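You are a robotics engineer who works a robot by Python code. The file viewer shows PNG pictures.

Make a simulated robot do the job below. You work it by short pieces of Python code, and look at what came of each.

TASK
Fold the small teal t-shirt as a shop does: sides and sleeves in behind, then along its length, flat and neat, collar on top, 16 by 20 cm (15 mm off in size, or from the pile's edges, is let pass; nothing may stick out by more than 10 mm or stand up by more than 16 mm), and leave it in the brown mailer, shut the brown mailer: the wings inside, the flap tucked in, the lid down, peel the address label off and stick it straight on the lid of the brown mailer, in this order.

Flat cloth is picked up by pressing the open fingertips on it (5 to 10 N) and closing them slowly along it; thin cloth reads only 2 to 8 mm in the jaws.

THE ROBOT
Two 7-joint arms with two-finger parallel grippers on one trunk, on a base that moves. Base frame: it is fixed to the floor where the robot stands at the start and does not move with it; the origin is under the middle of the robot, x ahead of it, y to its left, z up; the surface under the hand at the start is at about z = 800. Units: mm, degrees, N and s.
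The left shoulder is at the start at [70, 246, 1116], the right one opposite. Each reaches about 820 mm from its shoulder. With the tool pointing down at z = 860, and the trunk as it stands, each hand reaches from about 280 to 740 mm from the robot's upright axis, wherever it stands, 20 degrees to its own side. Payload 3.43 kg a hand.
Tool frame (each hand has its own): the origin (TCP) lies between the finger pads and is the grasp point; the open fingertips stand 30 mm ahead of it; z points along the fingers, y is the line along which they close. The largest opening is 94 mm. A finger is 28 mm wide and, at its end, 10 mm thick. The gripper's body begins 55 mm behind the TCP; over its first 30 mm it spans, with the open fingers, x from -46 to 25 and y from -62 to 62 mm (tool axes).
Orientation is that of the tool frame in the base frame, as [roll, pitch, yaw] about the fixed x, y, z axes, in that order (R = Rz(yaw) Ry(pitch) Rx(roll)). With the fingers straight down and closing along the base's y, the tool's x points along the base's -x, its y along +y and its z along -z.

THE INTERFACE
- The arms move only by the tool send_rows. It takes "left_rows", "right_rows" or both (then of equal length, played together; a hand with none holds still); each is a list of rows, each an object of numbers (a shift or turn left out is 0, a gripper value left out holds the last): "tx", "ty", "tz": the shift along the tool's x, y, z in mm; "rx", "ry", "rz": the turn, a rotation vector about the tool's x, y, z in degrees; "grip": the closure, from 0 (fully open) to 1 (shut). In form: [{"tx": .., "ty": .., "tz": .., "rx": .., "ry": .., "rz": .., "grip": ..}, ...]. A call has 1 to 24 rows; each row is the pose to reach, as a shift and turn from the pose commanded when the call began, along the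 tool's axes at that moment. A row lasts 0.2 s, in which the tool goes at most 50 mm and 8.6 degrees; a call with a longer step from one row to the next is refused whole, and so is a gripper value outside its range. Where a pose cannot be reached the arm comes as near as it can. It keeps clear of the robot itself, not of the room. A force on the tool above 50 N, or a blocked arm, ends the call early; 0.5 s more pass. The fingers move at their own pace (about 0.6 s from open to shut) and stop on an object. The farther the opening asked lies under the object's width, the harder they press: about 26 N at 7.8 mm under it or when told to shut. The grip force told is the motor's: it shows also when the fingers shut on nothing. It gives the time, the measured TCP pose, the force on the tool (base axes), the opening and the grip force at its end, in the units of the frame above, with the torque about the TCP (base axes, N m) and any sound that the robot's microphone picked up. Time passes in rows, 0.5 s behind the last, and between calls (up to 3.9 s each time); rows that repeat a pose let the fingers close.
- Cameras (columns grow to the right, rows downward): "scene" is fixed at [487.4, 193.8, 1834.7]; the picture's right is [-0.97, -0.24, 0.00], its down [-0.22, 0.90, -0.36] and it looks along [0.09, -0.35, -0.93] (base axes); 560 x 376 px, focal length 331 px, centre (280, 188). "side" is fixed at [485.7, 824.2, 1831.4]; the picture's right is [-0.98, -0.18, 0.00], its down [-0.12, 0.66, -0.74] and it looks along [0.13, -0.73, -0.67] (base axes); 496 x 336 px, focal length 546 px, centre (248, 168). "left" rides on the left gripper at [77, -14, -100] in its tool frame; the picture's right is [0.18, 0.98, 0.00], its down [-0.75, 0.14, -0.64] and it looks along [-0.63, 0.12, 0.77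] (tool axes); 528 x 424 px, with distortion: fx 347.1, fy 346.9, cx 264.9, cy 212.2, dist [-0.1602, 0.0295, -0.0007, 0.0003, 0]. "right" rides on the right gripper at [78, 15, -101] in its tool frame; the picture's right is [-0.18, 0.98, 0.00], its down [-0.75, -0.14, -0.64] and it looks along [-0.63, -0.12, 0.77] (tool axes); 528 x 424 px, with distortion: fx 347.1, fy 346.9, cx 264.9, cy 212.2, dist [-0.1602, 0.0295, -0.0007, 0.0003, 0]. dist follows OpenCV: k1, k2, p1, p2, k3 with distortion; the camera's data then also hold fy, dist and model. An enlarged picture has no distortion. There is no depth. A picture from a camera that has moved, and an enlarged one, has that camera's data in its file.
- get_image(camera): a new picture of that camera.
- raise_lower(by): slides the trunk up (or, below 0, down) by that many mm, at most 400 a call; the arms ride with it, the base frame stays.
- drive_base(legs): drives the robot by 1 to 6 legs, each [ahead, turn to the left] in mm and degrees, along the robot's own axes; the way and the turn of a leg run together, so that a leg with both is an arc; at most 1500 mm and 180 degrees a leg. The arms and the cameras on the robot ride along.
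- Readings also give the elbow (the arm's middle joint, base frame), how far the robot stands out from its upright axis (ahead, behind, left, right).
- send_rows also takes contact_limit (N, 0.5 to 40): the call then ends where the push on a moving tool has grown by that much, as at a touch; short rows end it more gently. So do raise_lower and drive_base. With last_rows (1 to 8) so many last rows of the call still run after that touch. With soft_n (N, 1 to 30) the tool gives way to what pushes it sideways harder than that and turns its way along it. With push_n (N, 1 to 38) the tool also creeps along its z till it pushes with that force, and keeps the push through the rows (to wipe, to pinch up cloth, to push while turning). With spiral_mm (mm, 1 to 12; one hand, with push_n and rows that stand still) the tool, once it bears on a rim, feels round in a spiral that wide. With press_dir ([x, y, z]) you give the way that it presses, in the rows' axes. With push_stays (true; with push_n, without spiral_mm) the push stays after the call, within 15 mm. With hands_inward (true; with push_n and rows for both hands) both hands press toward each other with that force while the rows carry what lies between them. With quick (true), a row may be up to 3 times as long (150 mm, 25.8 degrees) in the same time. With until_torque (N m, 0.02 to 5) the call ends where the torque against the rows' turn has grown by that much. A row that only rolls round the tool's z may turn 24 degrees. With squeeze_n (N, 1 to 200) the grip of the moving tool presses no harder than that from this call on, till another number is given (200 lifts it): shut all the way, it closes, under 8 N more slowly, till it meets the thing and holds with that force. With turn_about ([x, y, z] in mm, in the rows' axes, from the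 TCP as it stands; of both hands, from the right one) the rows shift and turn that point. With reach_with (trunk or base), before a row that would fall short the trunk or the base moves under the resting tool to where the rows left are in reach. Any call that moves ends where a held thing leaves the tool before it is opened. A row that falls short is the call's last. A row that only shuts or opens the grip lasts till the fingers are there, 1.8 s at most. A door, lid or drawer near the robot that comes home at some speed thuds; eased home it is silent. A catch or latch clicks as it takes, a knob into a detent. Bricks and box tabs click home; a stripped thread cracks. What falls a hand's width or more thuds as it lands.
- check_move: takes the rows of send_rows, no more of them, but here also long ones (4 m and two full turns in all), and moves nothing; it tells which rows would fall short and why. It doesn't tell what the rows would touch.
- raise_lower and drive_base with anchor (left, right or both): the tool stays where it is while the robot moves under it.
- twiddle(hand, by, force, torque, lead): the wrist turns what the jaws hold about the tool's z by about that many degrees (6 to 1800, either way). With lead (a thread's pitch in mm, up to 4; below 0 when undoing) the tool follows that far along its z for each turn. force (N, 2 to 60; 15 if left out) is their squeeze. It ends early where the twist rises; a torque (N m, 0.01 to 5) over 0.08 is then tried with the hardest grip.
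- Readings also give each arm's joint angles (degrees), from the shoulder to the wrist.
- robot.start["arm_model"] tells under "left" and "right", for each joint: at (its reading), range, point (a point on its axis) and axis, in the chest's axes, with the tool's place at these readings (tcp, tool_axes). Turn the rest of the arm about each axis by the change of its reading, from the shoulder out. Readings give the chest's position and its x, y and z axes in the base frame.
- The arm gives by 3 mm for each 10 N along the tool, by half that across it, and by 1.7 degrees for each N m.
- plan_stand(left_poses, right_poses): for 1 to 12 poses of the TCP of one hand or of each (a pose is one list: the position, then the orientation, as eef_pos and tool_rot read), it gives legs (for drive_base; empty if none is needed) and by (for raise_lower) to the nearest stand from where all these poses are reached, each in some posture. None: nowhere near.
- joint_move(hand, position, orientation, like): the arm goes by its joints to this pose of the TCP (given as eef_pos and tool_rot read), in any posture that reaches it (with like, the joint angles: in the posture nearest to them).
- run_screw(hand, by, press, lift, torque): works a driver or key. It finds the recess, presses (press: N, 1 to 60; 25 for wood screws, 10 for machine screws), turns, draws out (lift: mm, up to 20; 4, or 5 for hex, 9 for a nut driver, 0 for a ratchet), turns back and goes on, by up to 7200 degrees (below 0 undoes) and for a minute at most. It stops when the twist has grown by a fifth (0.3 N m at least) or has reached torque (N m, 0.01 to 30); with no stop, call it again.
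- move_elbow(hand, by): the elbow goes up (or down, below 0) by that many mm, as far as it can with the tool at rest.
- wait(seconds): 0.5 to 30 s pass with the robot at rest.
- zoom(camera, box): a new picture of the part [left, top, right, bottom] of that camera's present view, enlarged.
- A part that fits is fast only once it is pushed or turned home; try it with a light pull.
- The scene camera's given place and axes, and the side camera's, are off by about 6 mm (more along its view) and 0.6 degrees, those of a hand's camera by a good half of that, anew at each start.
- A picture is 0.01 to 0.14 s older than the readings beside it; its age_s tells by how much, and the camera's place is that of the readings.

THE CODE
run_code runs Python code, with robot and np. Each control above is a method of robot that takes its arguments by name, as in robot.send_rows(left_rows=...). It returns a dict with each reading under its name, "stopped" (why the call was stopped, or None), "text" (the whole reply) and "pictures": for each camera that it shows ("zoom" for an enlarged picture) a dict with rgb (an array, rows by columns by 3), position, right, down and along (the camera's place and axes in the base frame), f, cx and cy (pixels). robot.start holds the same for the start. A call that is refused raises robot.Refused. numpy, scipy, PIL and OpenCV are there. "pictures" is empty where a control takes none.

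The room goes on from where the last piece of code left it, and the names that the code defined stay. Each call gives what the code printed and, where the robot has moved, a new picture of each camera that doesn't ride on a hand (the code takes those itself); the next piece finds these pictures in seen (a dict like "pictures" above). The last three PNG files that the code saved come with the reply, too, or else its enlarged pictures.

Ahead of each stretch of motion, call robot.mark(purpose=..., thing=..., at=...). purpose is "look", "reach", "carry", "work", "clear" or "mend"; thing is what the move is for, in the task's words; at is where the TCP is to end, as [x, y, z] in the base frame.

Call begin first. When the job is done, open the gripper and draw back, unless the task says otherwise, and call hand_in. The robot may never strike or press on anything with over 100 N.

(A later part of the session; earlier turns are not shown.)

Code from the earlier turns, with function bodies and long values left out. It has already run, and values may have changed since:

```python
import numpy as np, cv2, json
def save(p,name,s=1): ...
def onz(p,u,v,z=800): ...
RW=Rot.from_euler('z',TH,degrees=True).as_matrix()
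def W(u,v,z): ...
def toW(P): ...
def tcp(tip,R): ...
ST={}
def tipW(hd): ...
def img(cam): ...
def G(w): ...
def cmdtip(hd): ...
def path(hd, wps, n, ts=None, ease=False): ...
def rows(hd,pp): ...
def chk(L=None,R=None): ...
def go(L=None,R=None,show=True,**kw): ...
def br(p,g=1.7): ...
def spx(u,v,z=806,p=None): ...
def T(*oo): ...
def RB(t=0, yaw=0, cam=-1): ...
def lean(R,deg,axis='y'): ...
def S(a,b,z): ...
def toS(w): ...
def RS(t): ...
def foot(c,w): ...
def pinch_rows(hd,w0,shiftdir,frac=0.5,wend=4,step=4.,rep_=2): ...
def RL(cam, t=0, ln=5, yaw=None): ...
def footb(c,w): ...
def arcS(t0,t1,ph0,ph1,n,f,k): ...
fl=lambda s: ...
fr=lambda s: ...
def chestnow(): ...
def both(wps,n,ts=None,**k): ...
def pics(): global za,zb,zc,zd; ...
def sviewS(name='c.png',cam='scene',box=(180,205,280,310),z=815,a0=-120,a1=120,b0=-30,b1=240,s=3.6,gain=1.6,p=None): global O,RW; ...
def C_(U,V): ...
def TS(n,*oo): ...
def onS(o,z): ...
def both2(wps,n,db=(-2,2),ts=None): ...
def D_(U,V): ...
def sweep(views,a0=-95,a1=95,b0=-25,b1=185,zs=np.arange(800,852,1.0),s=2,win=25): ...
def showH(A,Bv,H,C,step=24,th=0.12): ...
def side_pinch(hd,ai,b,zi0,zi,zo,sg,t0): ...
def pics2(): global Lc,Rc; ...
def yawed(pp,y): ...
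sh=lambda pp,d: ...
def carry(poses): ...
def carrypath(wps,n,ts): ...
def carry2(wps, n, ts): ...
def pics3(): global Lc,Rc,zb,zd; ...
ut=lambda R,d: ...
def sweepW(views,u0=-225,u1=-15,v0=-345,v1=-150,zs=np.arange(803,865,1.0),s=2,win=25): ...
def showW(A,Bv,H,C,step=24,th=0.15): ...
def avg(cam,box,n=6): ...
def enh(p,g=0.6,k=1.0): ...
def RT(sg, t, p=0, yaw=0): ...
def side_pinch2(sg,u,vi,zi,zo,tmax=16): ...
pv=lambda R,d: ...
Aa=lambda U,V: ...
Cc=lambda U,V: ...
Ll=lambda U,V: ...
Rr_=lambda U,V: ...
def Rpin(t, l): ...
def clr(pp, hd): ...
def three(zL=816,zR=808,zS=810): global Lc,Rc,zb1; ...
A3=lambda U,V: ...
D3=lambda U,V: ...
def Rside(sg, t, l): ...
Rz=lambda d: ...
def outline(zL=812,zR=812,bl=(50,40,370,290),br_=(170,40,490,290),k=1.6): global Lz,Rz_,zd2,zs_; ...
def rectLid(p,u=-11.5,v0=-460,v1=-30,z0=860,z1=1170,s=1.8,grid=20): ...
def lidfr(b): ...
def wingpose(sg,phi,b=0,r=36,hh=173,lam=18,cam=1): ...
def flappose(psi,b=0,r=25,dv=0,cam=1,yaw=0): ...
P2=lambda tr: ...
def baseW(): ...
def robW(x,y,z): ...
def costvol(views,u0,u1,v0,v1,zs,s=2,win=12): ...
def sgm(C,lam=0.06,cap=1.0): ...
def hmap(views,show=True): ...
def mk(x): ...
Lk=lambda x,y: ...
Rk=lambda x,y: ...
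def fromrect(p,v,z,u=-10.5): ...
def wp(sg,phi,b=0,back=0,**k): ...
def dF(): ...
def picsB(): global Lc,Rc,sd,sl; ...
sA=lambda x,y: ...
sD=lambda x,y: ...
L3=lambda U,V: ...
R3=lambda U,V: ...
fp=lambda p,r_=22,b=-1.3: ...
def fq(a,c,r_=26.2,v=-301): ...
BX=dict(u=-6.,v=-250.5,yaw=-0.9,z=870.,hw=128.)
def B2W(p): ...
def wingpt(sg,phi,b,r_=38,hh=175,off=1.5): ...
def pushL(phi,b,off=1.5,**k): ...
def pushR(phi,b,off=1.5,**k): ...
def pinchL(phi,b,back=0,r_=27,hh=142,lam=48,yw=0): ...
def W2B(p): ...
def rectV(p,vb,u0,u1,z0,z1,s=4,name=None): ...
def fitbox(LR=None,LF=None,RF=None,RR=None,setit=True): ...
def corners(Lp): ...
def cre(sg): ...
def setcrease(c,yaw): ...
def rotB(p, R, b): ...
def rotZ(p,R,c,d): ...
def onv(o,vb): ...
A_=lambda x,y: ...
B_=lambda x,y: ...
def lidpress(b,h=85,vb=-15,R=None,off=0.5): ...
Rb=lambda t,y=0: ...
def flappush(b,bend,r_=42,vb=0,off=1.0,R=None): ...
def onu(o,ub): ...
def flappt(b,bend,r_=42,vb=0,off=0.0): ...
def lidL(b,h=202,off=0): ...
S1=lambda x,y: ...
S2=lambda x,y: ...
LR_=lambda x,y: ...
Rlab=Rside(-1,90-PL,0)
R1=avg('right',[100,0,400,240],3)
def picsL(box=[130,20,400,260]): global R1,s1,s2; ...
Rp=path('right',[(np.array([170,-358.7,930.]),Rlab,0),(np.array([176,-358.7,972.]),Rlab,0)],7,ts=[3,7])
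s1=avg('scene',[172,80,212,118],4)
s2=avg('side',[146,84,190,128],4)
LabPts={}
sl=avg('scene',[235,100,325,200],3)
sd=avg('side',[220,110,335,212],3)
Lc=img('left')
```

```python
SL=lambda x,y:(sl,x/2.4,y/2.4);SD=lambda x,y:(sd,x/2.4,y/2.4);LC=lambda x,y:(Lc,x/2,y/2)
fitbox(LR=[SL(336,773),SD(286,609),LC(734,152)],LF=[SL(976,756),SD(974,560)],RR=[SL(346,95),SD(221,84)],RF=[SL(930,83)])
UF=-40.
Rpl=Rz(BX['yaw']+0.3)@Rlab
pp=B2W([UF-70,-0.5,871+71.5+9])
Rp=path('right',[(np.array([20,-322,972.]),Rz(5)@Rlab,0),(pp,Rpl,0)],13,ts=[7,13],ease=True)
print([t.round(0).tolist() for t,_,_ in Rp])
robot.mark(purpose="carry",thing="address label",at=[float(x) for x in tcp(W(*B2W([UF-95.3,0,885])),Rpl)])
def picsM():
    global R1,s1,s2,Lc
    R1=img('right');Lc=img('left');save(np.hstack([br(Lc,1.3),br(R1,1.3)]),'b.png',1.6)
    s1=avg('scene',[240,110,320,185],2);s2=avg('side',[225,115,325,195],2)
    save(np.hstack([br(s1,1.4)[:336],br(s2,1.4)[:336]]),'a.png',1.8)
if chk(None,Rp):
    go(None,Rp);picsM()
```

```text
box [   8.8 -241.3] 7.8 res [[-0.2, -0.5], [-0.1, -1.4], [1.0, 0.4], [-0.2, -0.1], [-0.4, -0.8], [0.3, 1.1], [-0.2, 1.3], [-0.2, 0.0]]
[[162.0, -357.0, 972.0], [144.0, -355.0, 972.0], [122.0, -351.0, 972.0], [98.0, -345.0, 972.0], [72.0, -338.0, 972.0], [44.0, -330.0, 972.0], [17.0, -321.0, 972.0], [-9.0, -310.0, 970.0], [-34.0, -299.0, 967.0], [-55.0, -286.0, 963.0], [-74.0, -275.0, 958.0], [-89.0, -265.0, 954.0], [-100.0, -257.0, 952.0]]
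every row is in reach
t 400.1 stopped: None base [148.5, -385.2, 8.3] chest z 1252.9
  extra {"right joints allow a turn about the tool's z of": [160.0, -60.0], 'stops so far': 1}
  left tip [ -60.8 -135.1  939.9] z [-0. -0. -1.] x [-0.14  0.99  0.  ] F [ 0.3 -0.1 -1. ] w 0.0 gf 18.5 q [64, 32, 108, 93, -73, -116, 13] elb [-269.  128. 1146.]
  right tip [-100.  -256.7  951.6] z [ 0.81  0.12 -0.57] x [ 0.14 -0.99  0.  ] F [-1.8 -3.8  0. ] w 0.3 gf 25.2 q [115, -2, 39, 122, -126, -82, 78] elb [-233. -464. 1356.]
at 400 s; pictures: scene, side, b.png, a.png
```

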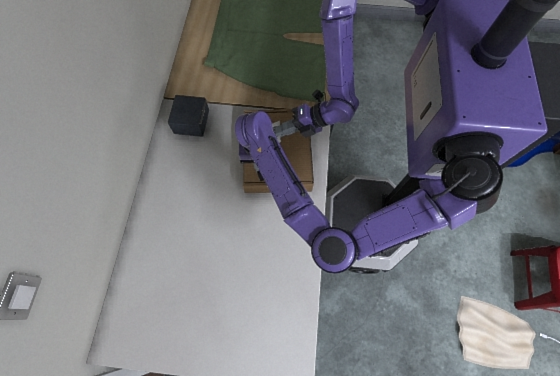

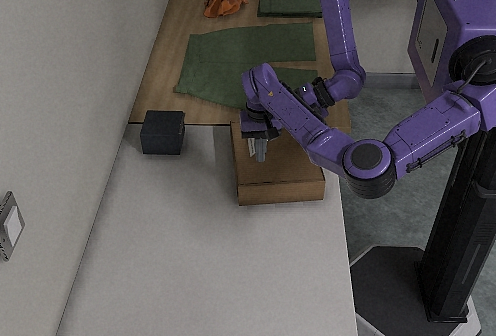

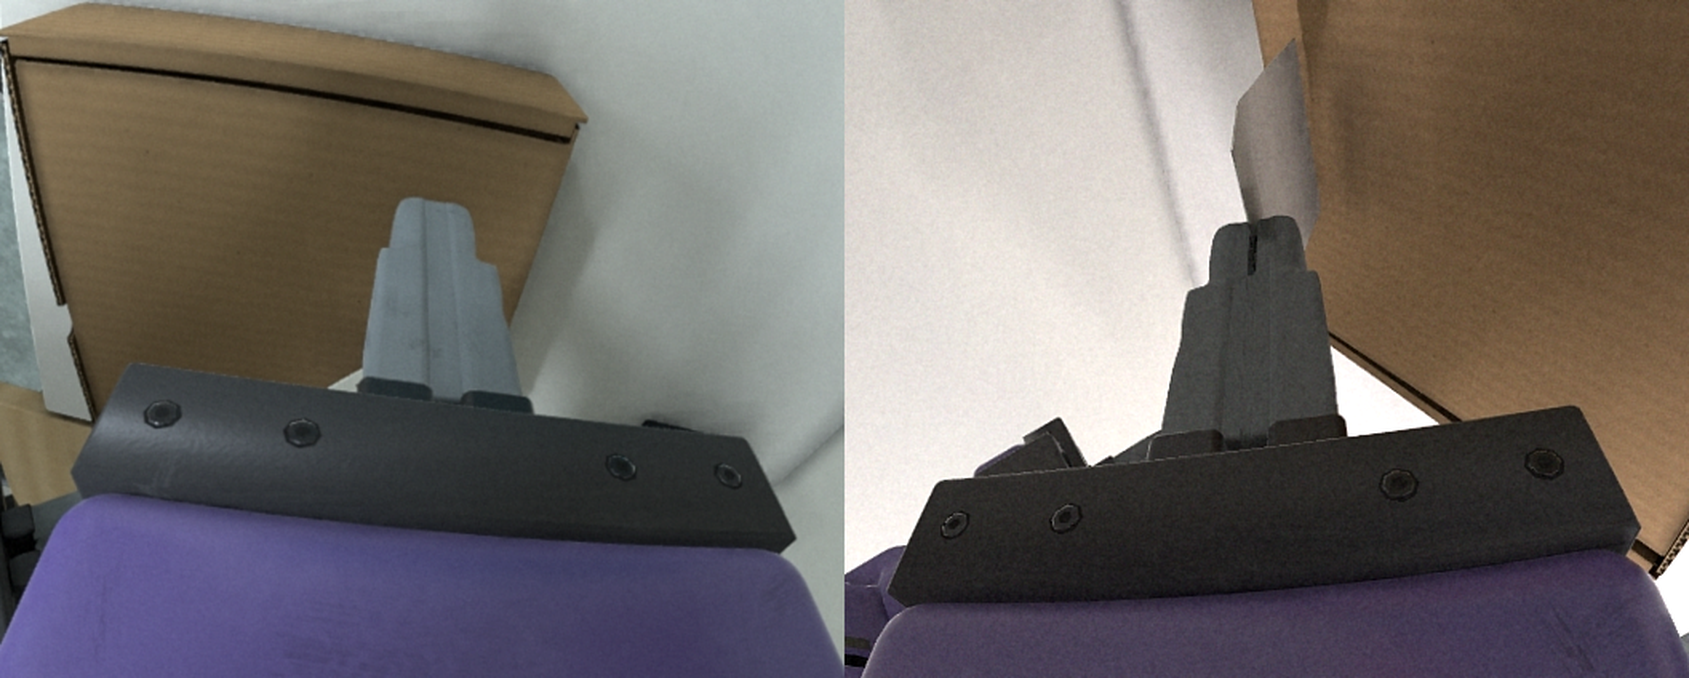

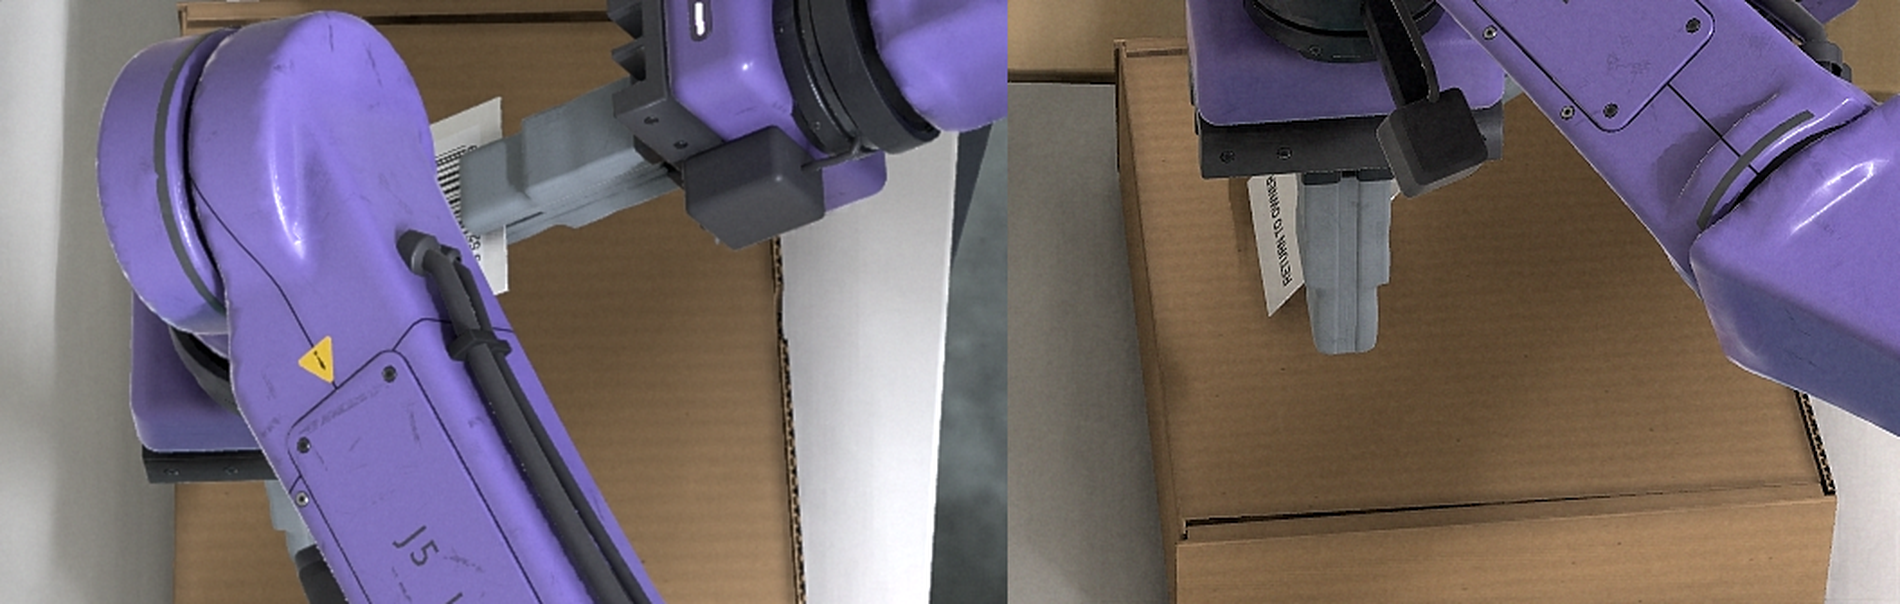

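```python
M1=lambda x,y:(s1,x/1.8,y/1.8);M2=lambda x,y:(s2,(x-1008)/1.8,y/1.8);MR=lambda x,y:(R1,(x-844.8)/1.6,y/1.6);ML=lambda x,y:(Lc,x/1.6,y/1.6)
print('far L',W2B(T(M2(1269,316),MR(1319,211))).round(1))
zf=881
print('far edge',[W2B(toW(onz(*o,zf))).round(1).tolist() for o in(M2(1269,316),M2(1249,178))])
print('near edge',[W2B(toW(onz(*o,959.4))).round(1).tolist() for o in(M1(500,97),M1(508,290))])
print('far R',onv(MR(1296,38),-37.5))
```

```text
[ -35.7 -209.   880.7] [0.2, 0.2]
far L [-39.7  38.  880.7]
far edge [[-39.5, 38.2, 881.0], [-40.1, -39.7, 881.0]]
near edge [[-119.0, -38.9, 959.4], [-119.6, 36.8, 959.4]]
far R [-41.5 -37.5 880.1]
at 400 s; pictures: none, as the robot has not moved
```

```python
Rp=[]
for hj in(62,57.5,50,42,33,24,16,9,4,1.5,0.3):
    d=np.sqrt(76**2-min(hj,58)**2)
    Rp.append((B2W([UF-d-19.3-1.6*(hj/58 if hj<58 else 1),-0.5,871+13.7+hj]),Rpl,1.0))
RLp=Rz(BX['yaw'])@Rside(1,0,0)
l0=cmdtip('left')
Lp=path('left',[(l0,RLp,None),(B2W([-60,45,922]),RLp,None),(B2W([-59,0,886]),RLp,None)],11,ts=[3,7.5,11])
print([W2B(t).round(0).tolist() for t,_,_ in Rp]);print([W2B(t).round(0).tolist() for t,_,_ in Lp])
if chk(Lp,Rp):
    go(Lp,Rp);picsM()
```

```text
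[[-110.0, -0.0, 947.0], [-111.0, -0.0, 942.0], [-118.0, -0.0, 935.0], [-124.0, -1.0, 927.0], [-129.0, -0.0, 918.0], [-132.0, -0.0, 909.0], [-134.0, -0.0, 901.0], [-135.0, -0.0, 894.0], [-135.0, -0.0, 889.0], [-135.0, -0.0, 886.0], [-135.0, -0.0, 885.0]]
[[-55.0, 115.0, 940.0], [-55.0, 115.0, 940.0], [-55.0, 115.0, 940.0], [-55.0, 108.0, 939.0], [-57.0, 92.0, 935.0], [-58.0, 72.0, 930.0], [-60.0, 53.0, 925.0], [-60.0, 38.0, 919.0], [-60.0, 25.0, 910.0], [-60.0, 12.0, 899.0], [-59.0, -0.0, 886.0]]
every row is in reach
t 402.9 stopped: None base [148.5, -385.2, 8.3] chest z 1252.2
  extra {"left joints allow a turn about the tool's z of": [180.0, -160.0], "right joints allow a turn about the tool's z of": [140.0, -50.0], 'stops so far': 1}
  left tip [ -49.6 -249.2  885.7] z [-0.  0. -1.] x [-0.14  0.99  0.  ] F [-0.1  0.3 -0.3] w 0.0 gf 17.6 q [62, 10, 104, 73, -84, -109, 11] elb [-246.   22. 1124.]
  right tip [-124.9 -259.9  884.8] z [ 0.81  0.12 -0.57] x [ 0.14 -0.99  0.  ] F [-2.  -4.   0.5] w 0.3 gf 24.9 q [104, -8, 34, 117, -130, -89, 87] elb [-222. -440. 1298.]
at 403 s; pictures: scene, side, b.png, a.png
```

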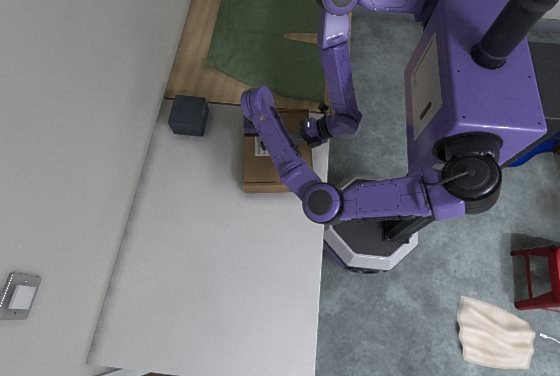

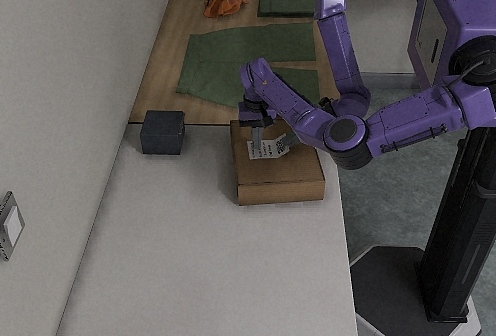

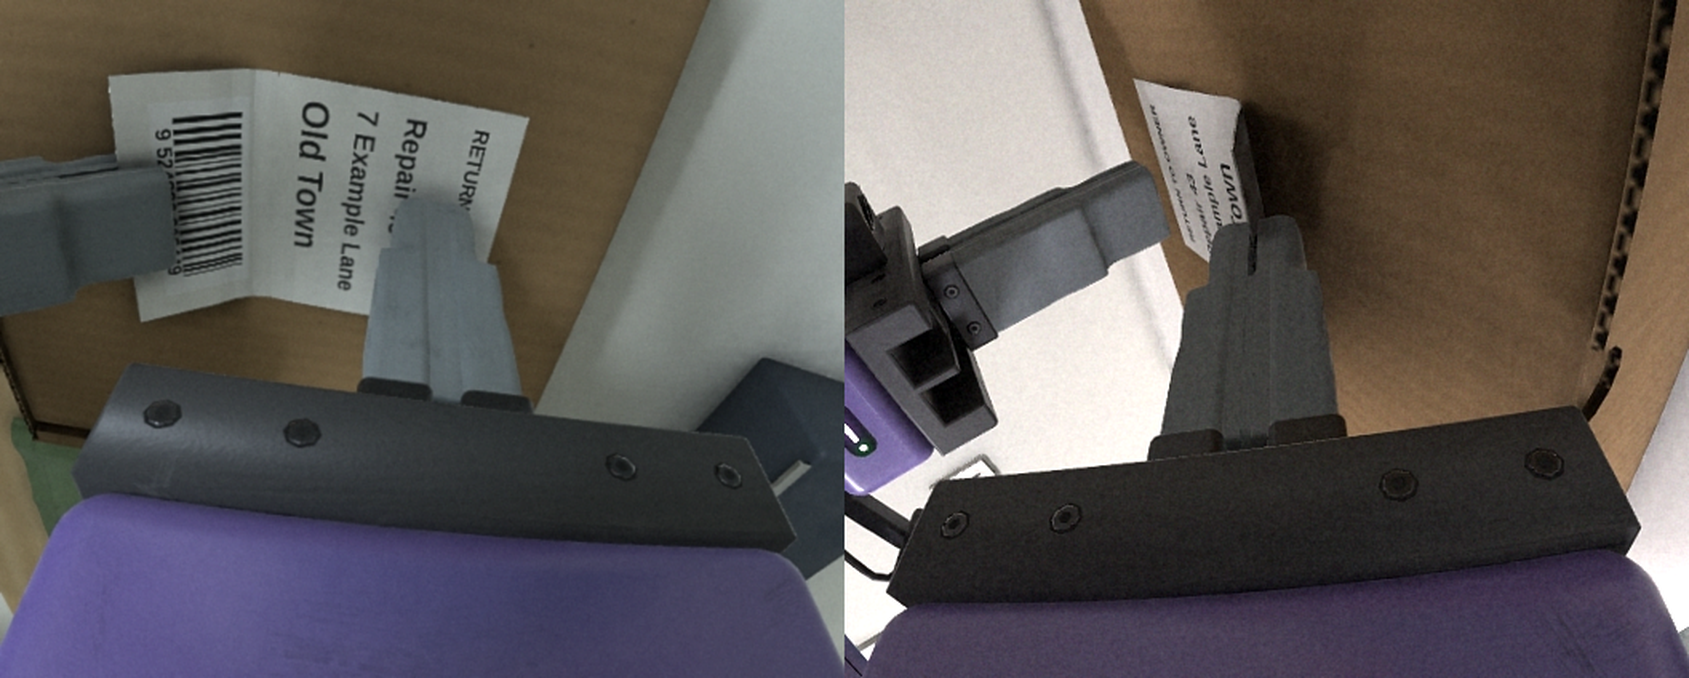

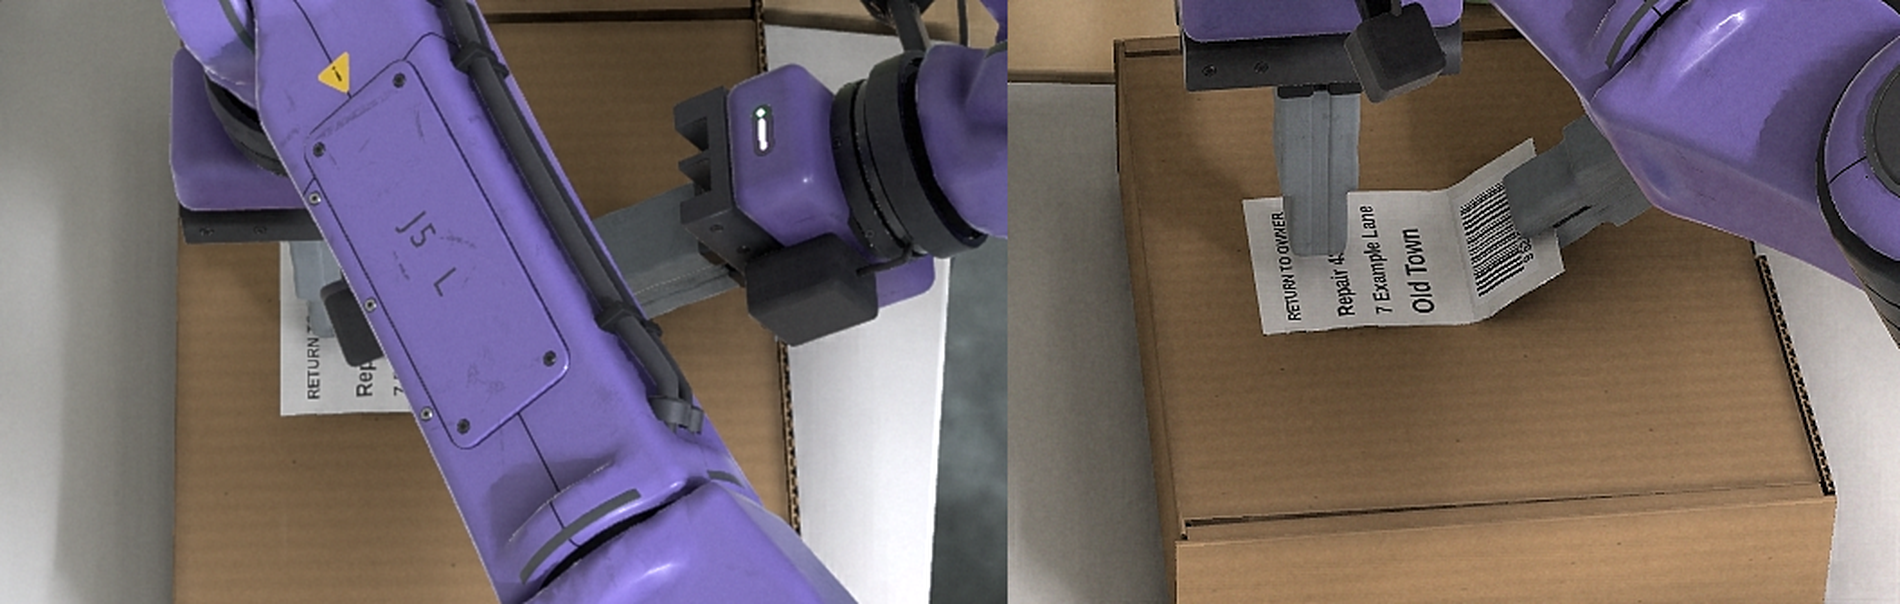

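```python
print([W2B(toW(onz(*o,871.3))).round(1).tolist() for o in(M2(1242,200),M2(1263,335),M2(1472,324),M1(281,415),ML(529,118),ML(255,69))])
print(W2B(T(M2(1263,335),M1(281,415),ML(529,118))).round(1))
F0L=np.array(ST['left_ft_force'])
robot.mark(purpose="work",thing="address label",at=[float(x) for x in tcp(W(*B2W([-59,0,871])),RLp)])
go([(B2W([-59,0,z]),RLp,1.0) for z in(880,875.5,873,872,871,870.2,869.5,869,869,869)],contact_limit=6)
print(np.array(ST['left_ft_force'])-F0L)
```

```text
[[-37.4, -39.2, 871.3], [-37.5, 37.0, 871.3], [-111.9, 38.5, 871.3], [-37.8, 36.4, 871.3], [-38.5, 36.0, 871.3], [-112.9, 36.4, 871.3]]
[ -33.5 -211.3  869.8] [0.2, 0.2, 0.3]
[-37.8  35.4 869.8]
t 405.7 stopped: stopped in row 10 (left hand): the force on the tool changed by as much as was asked; the commanded pose now lies on the row's line, as far along as the tool got base [148.5, -385.2, 8.3] chest z 1252.2
  extra {'left_mean force': [-1.19, 1.19, 5.18], 'right_mean force': [-0.73, -4.12, -1.05], "left joints allow a turn about the tool's z of": [180.0, -160.0], 'stops so far': 1, 'stopped in row 10 (left hand)': "the force on the tool changed by as much as was asked; the commanded pose now lies on the row's line, as far along as the tool got"}
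  left tip [ -49.3 -249.4  871. ] z [ 0.  0. -1.] x [-0.14  0.99  0.  ] F [-0.1  0.9  0.9] w 0.0 gf 17.8 q [62, 10, 103, 71, -85, -106, 10] elb [-248.   20. 1120.]
  right tip [-125.1 -260.   884.4] z [ 0.81  0.12 -0.57] x [ 0.14 -0.99 -0.  ] F [-2.4 -3.7  0.4] w 0.3 gf 25.0 q [104, -8, 34, 117, -130, -89, 87] elb [-222. -440. 1297.]
[-0.1  0.6  1.2]
at 406 s; pictures: scene, side
```

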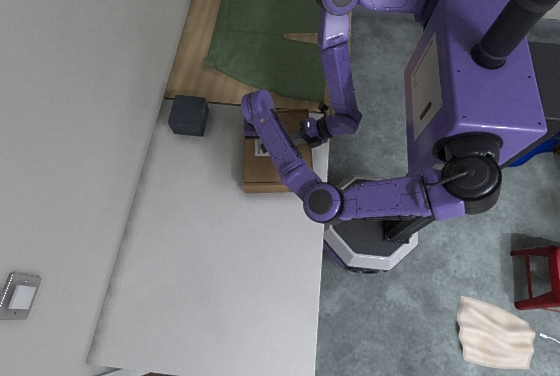

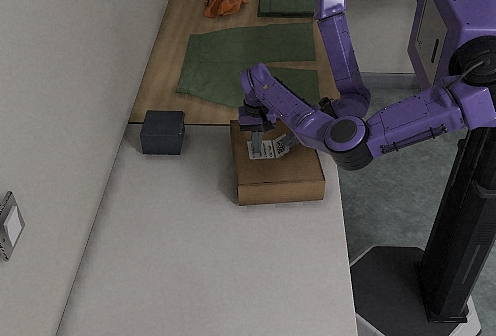

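```python
before=avg('side',[225,115,325,210],3)
Lp=path('left',[(B2W([-61,0,878]),RLp,None),(B2W([-88,0,878]),RLp,None)],5,ts=[2,5])
r0=cmdtip('right');eu=Rz(BX['yaw'])@np.array([1.,0,0])
Rp=[(r0-eu*d,Rpl,1.0) for d in(0,0,1,2.5,4)]
if chk(Lp,Rp):
    go(Lp,Rp)
after=avg('side',[225,115,325,210],3)
g0=cv2.cvtColor(before['rgb'].astype(np.uint8),cv2.COLOR_RGB2GRAY);g1=cv2.cvtColor(after['rgb'].astype(np.uint8),cv2.COLOR_RGB2GRAY)
save(np.dstack([g0,g1,g1]).astype(float).__mul__(1.6).clip(0,255).astype(np.uint8),'a.png',2.6)
Lc=img('left');R1=img('right');save(np.hstack([br(Lc,1.3),br(R1,1.3)]),'b.png',1.6)
```

```text
every row is in reach
t 407.1 stopped: None base [148.5, -385.2, 8.3] chest z 1251.7
  extra {"left joints allow a turn about the tool's z of": [180.0, -160.0], "right joints allow a turn about the tool's z of": [140.0, -40.0], 'stops so far': 1}
  left tip [ -78.4 -253.   877.5] z [ 0.  0. -1.] x [-0.14  0.99  0.  ] F [ 0.4 -0.3 -0.2] w 0.0 gf 18.6 q [61, 13, 102, 80, -84, -108, 16] elb [-250.   34. 1117.]
  right tip [-128.4 -260.2  884.2] z [ 0.81  0.12 -0.57] x [ 0.14 -0.99 -0.  ] F [-1.6 -3.   0.7] w 0.3 gf 24.2 q [104, -8, 34, 118, -130, -89, 88] elb [-222. -440. 1296.]
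at 407 s; pictures: scene, side, a.png, b.png
```

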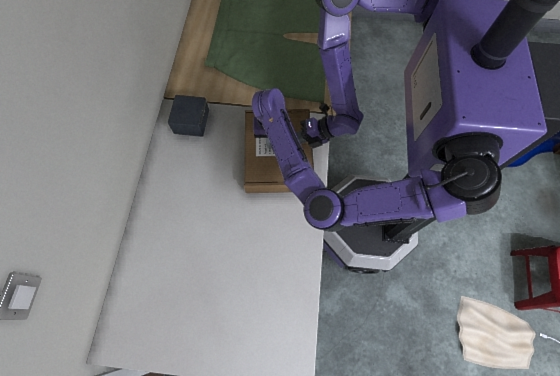

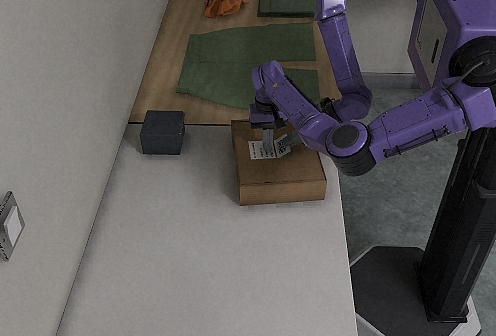

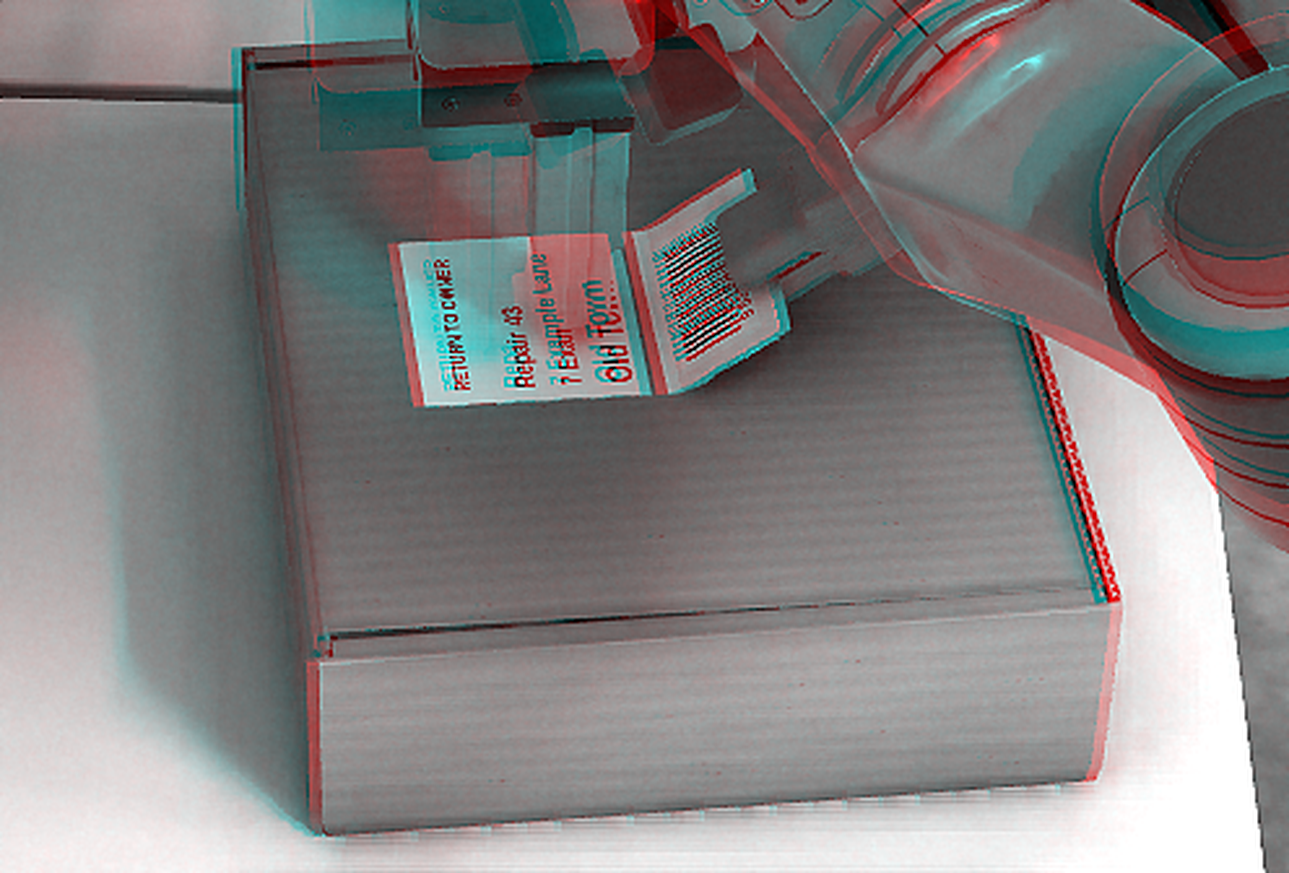

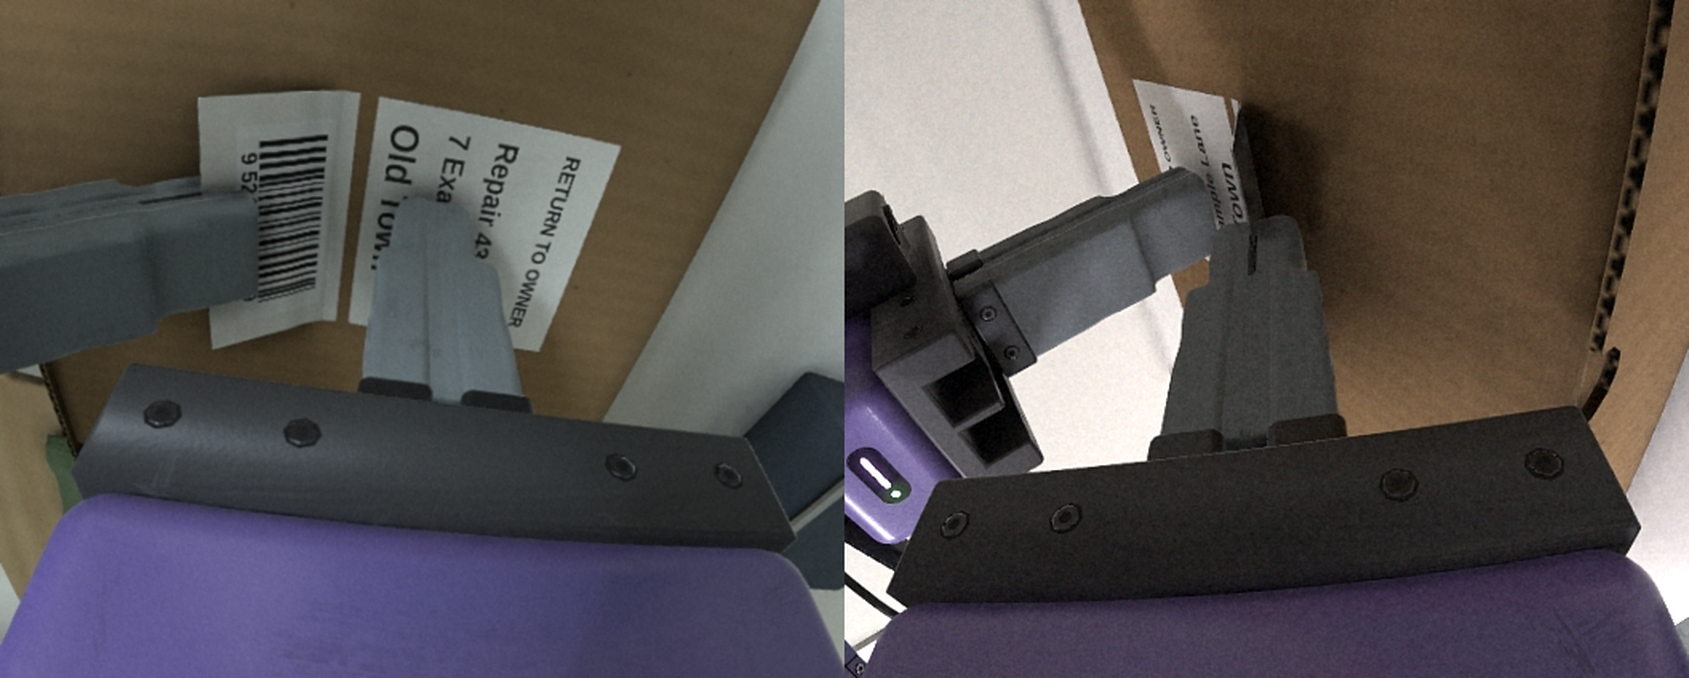

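```python
r0=cmdtip('right');Rr=RW.T@Rpl;yup=-Rr[:,1];zr=Rr[:,2];print(yup)
pm=B2W([-92,0,0])
Lp=[(pm+[0,0,z],RLp,1.0) for z in(874,871.5,870,869.3)]+[(pm+[0,0,869.3],RLp,1.0)]*7
o=r0+6.5*yup
Rp=[(r0,Rpl,1.0)]*3+[(r0+3.3*yup,Rpl,G(7)),(o,Rpl,G(13)),(o,Rpl,G(13)),(o-5*eu,Rpl,G(13)),(o-12*eu,Rpl,G(13)),(o-20*eu+[0,0,1],Rpl,G(13)),(o-28*eu+[0,0,4],Rpl,G(14)),(o-34*eu+[0,-3,10],Rpl,G(16))]
robot.mark(purpose="work",thing="address label",at=[float(x) for x in tcp(W(*Lp[-1][0]),RLp)])
if chk(Lp,Rp):
    go(Lp,Rp);picsM()
```

```text
[0.56784935 0.08085201 0.81915204]
every row is in reach
t 409.8 stopped: None base [148.5, -385.2, 8.3] chest z 1251.7
  extra {"left joints allow a turn about the tool's z of": [180.0, -160.0], "right joints allow a turn about the tool's z of": [140.0, -50.0], 'stops so far': 1}
  left tip [ -82.2 -253.7  870.1] z [ 0.  0. -1.] x [-0.14  0.99  0.  ] F [-0.3 -0.3  2.3] w 0.0 gf 18.2 q [60, 13, 101, 80, -85, -107, 16] elb [-253.   35. 1114.]
  right tip [-158.7 -267.5  899.4] z [ 0.81  0.12 -0.57] x [ 0.15 -0.99 -0.  ] F [-1.6 -3.6 -0.4] w 15.8 gf 0.1 q [106, -8, 35, 124, -126, -96, 92] elb [-224. -440. 1305.]
at 410 s; pictures: scene, side, b.png, a.png
```

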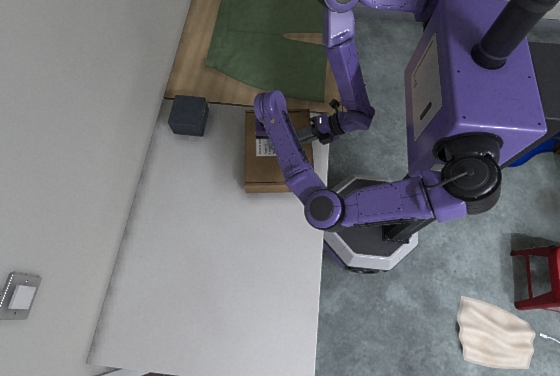

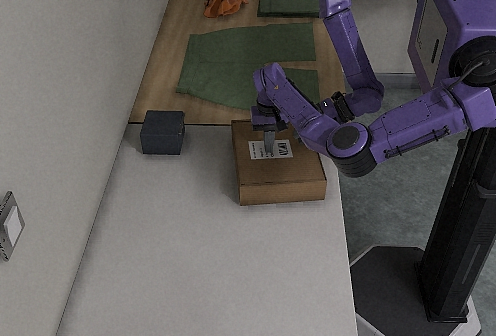

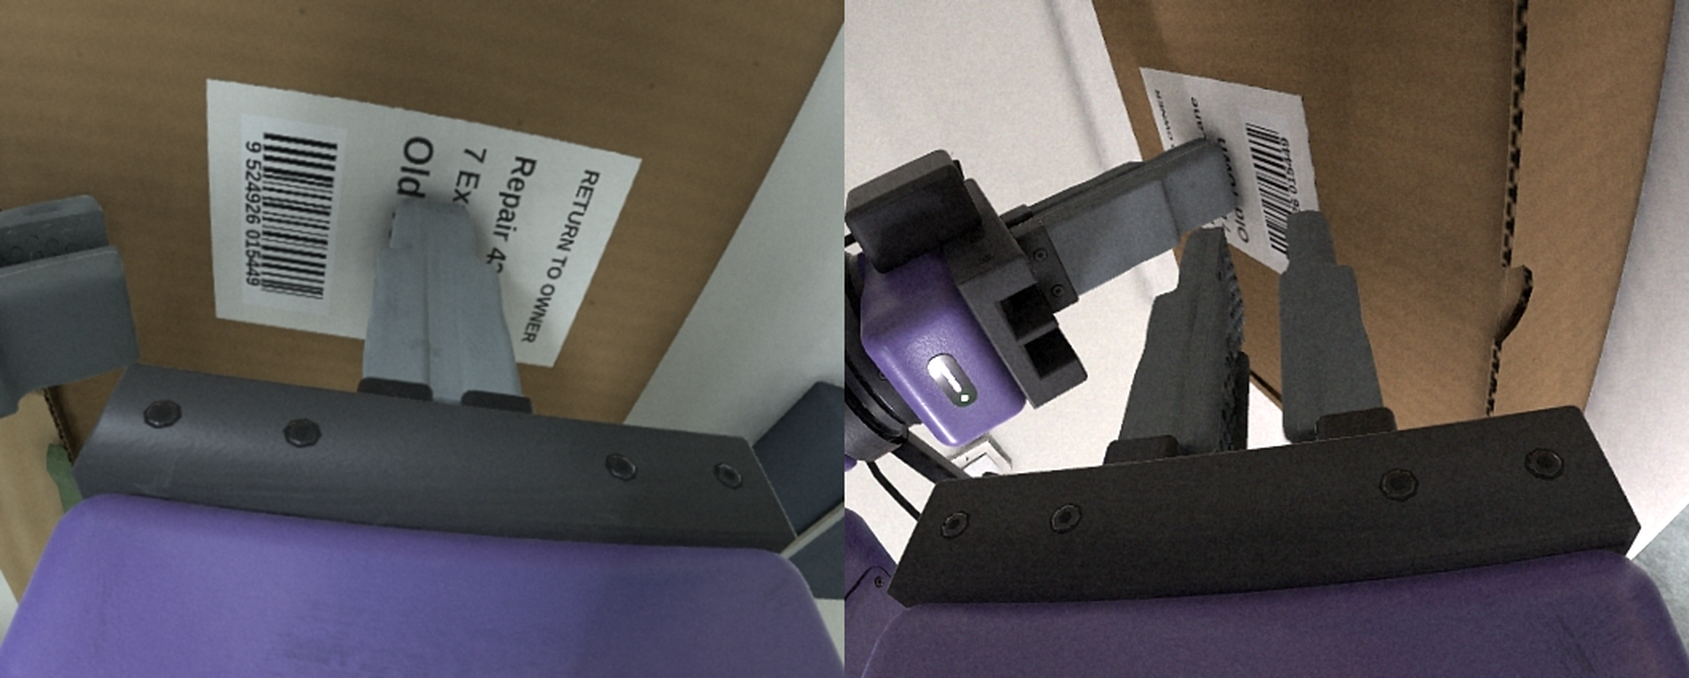

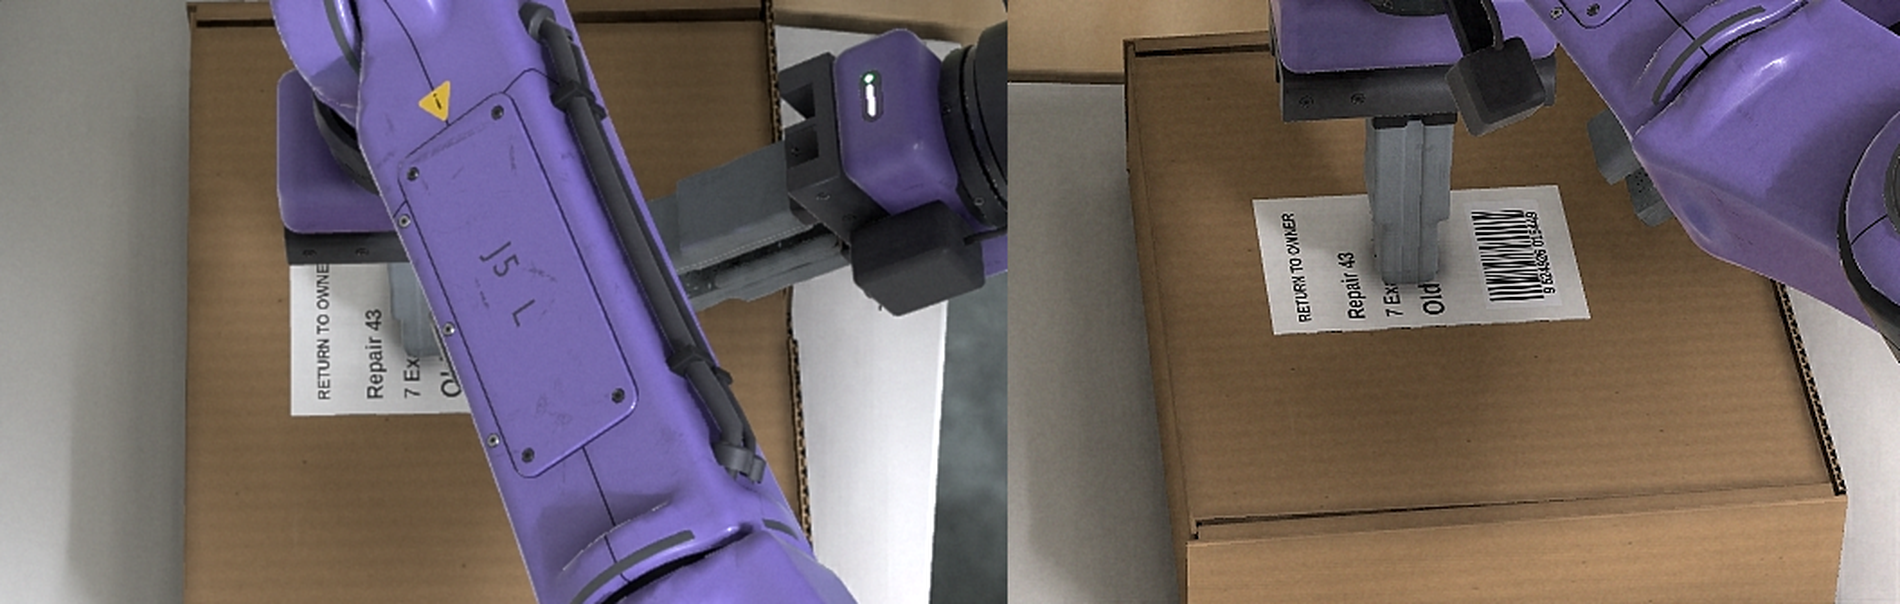

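```python
for nm,oo in [('far L',(M1(291,415),M2(1273,335),ML(642,159))),('far R',(M2(1253,200),ML(553,367),MR(1140,68))),('near L',(M2(1591,319),ML(207,79))),('near R',(M2(1558,185),ML(216,318),MR(1302,96)))]:
    print(nm,W2B(T(*oo)).round(1))
a=avg('right',[380,130,470,240],3);b=avg('side',[295,165,335,205],3)
save(np.hstack([br(a,1.6)[:336],br(b,1.6)[:336]]),'c.png',1.9)
```

```text
[ -37.1 -211.9  869. ] [0.2, 0.4, 0.5]
far L [-41.5  35.3 869. ]
[ -28.1 -284.2  871.2] [1.3, 0.7, 1.3]
far R [-42.4 -37.5 871.2]
[-149.6 -227.   867.3] [0.3, 0.3]
near L [-155.    35.7  867.3]
[-139.6 -300.2  869. ] [0.5, 0.6, 1.0]
near R [-155.   -38.2  869. ]
at 410 s; pictures: c.png
```

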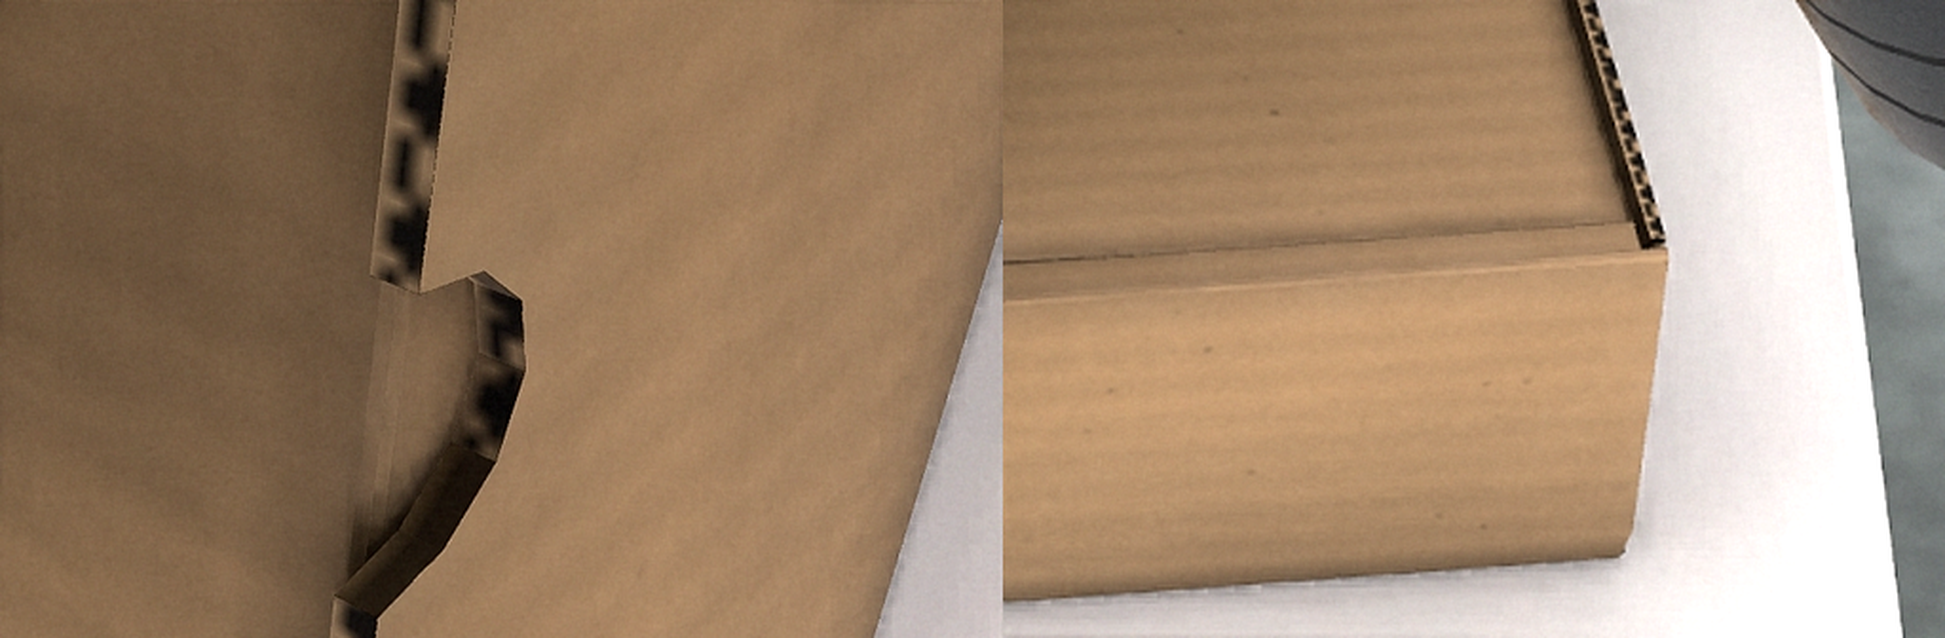

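```python
e1=avg('left',[115,35,275,110],4);e2=avg('side',[262,148,298,166],4)
save(br(e1,1.3),'a.png',2.6);save(br(e2,1.3),'b.png',2.6)
```

```text
at 410 s; pictures: a.png, b.png
```

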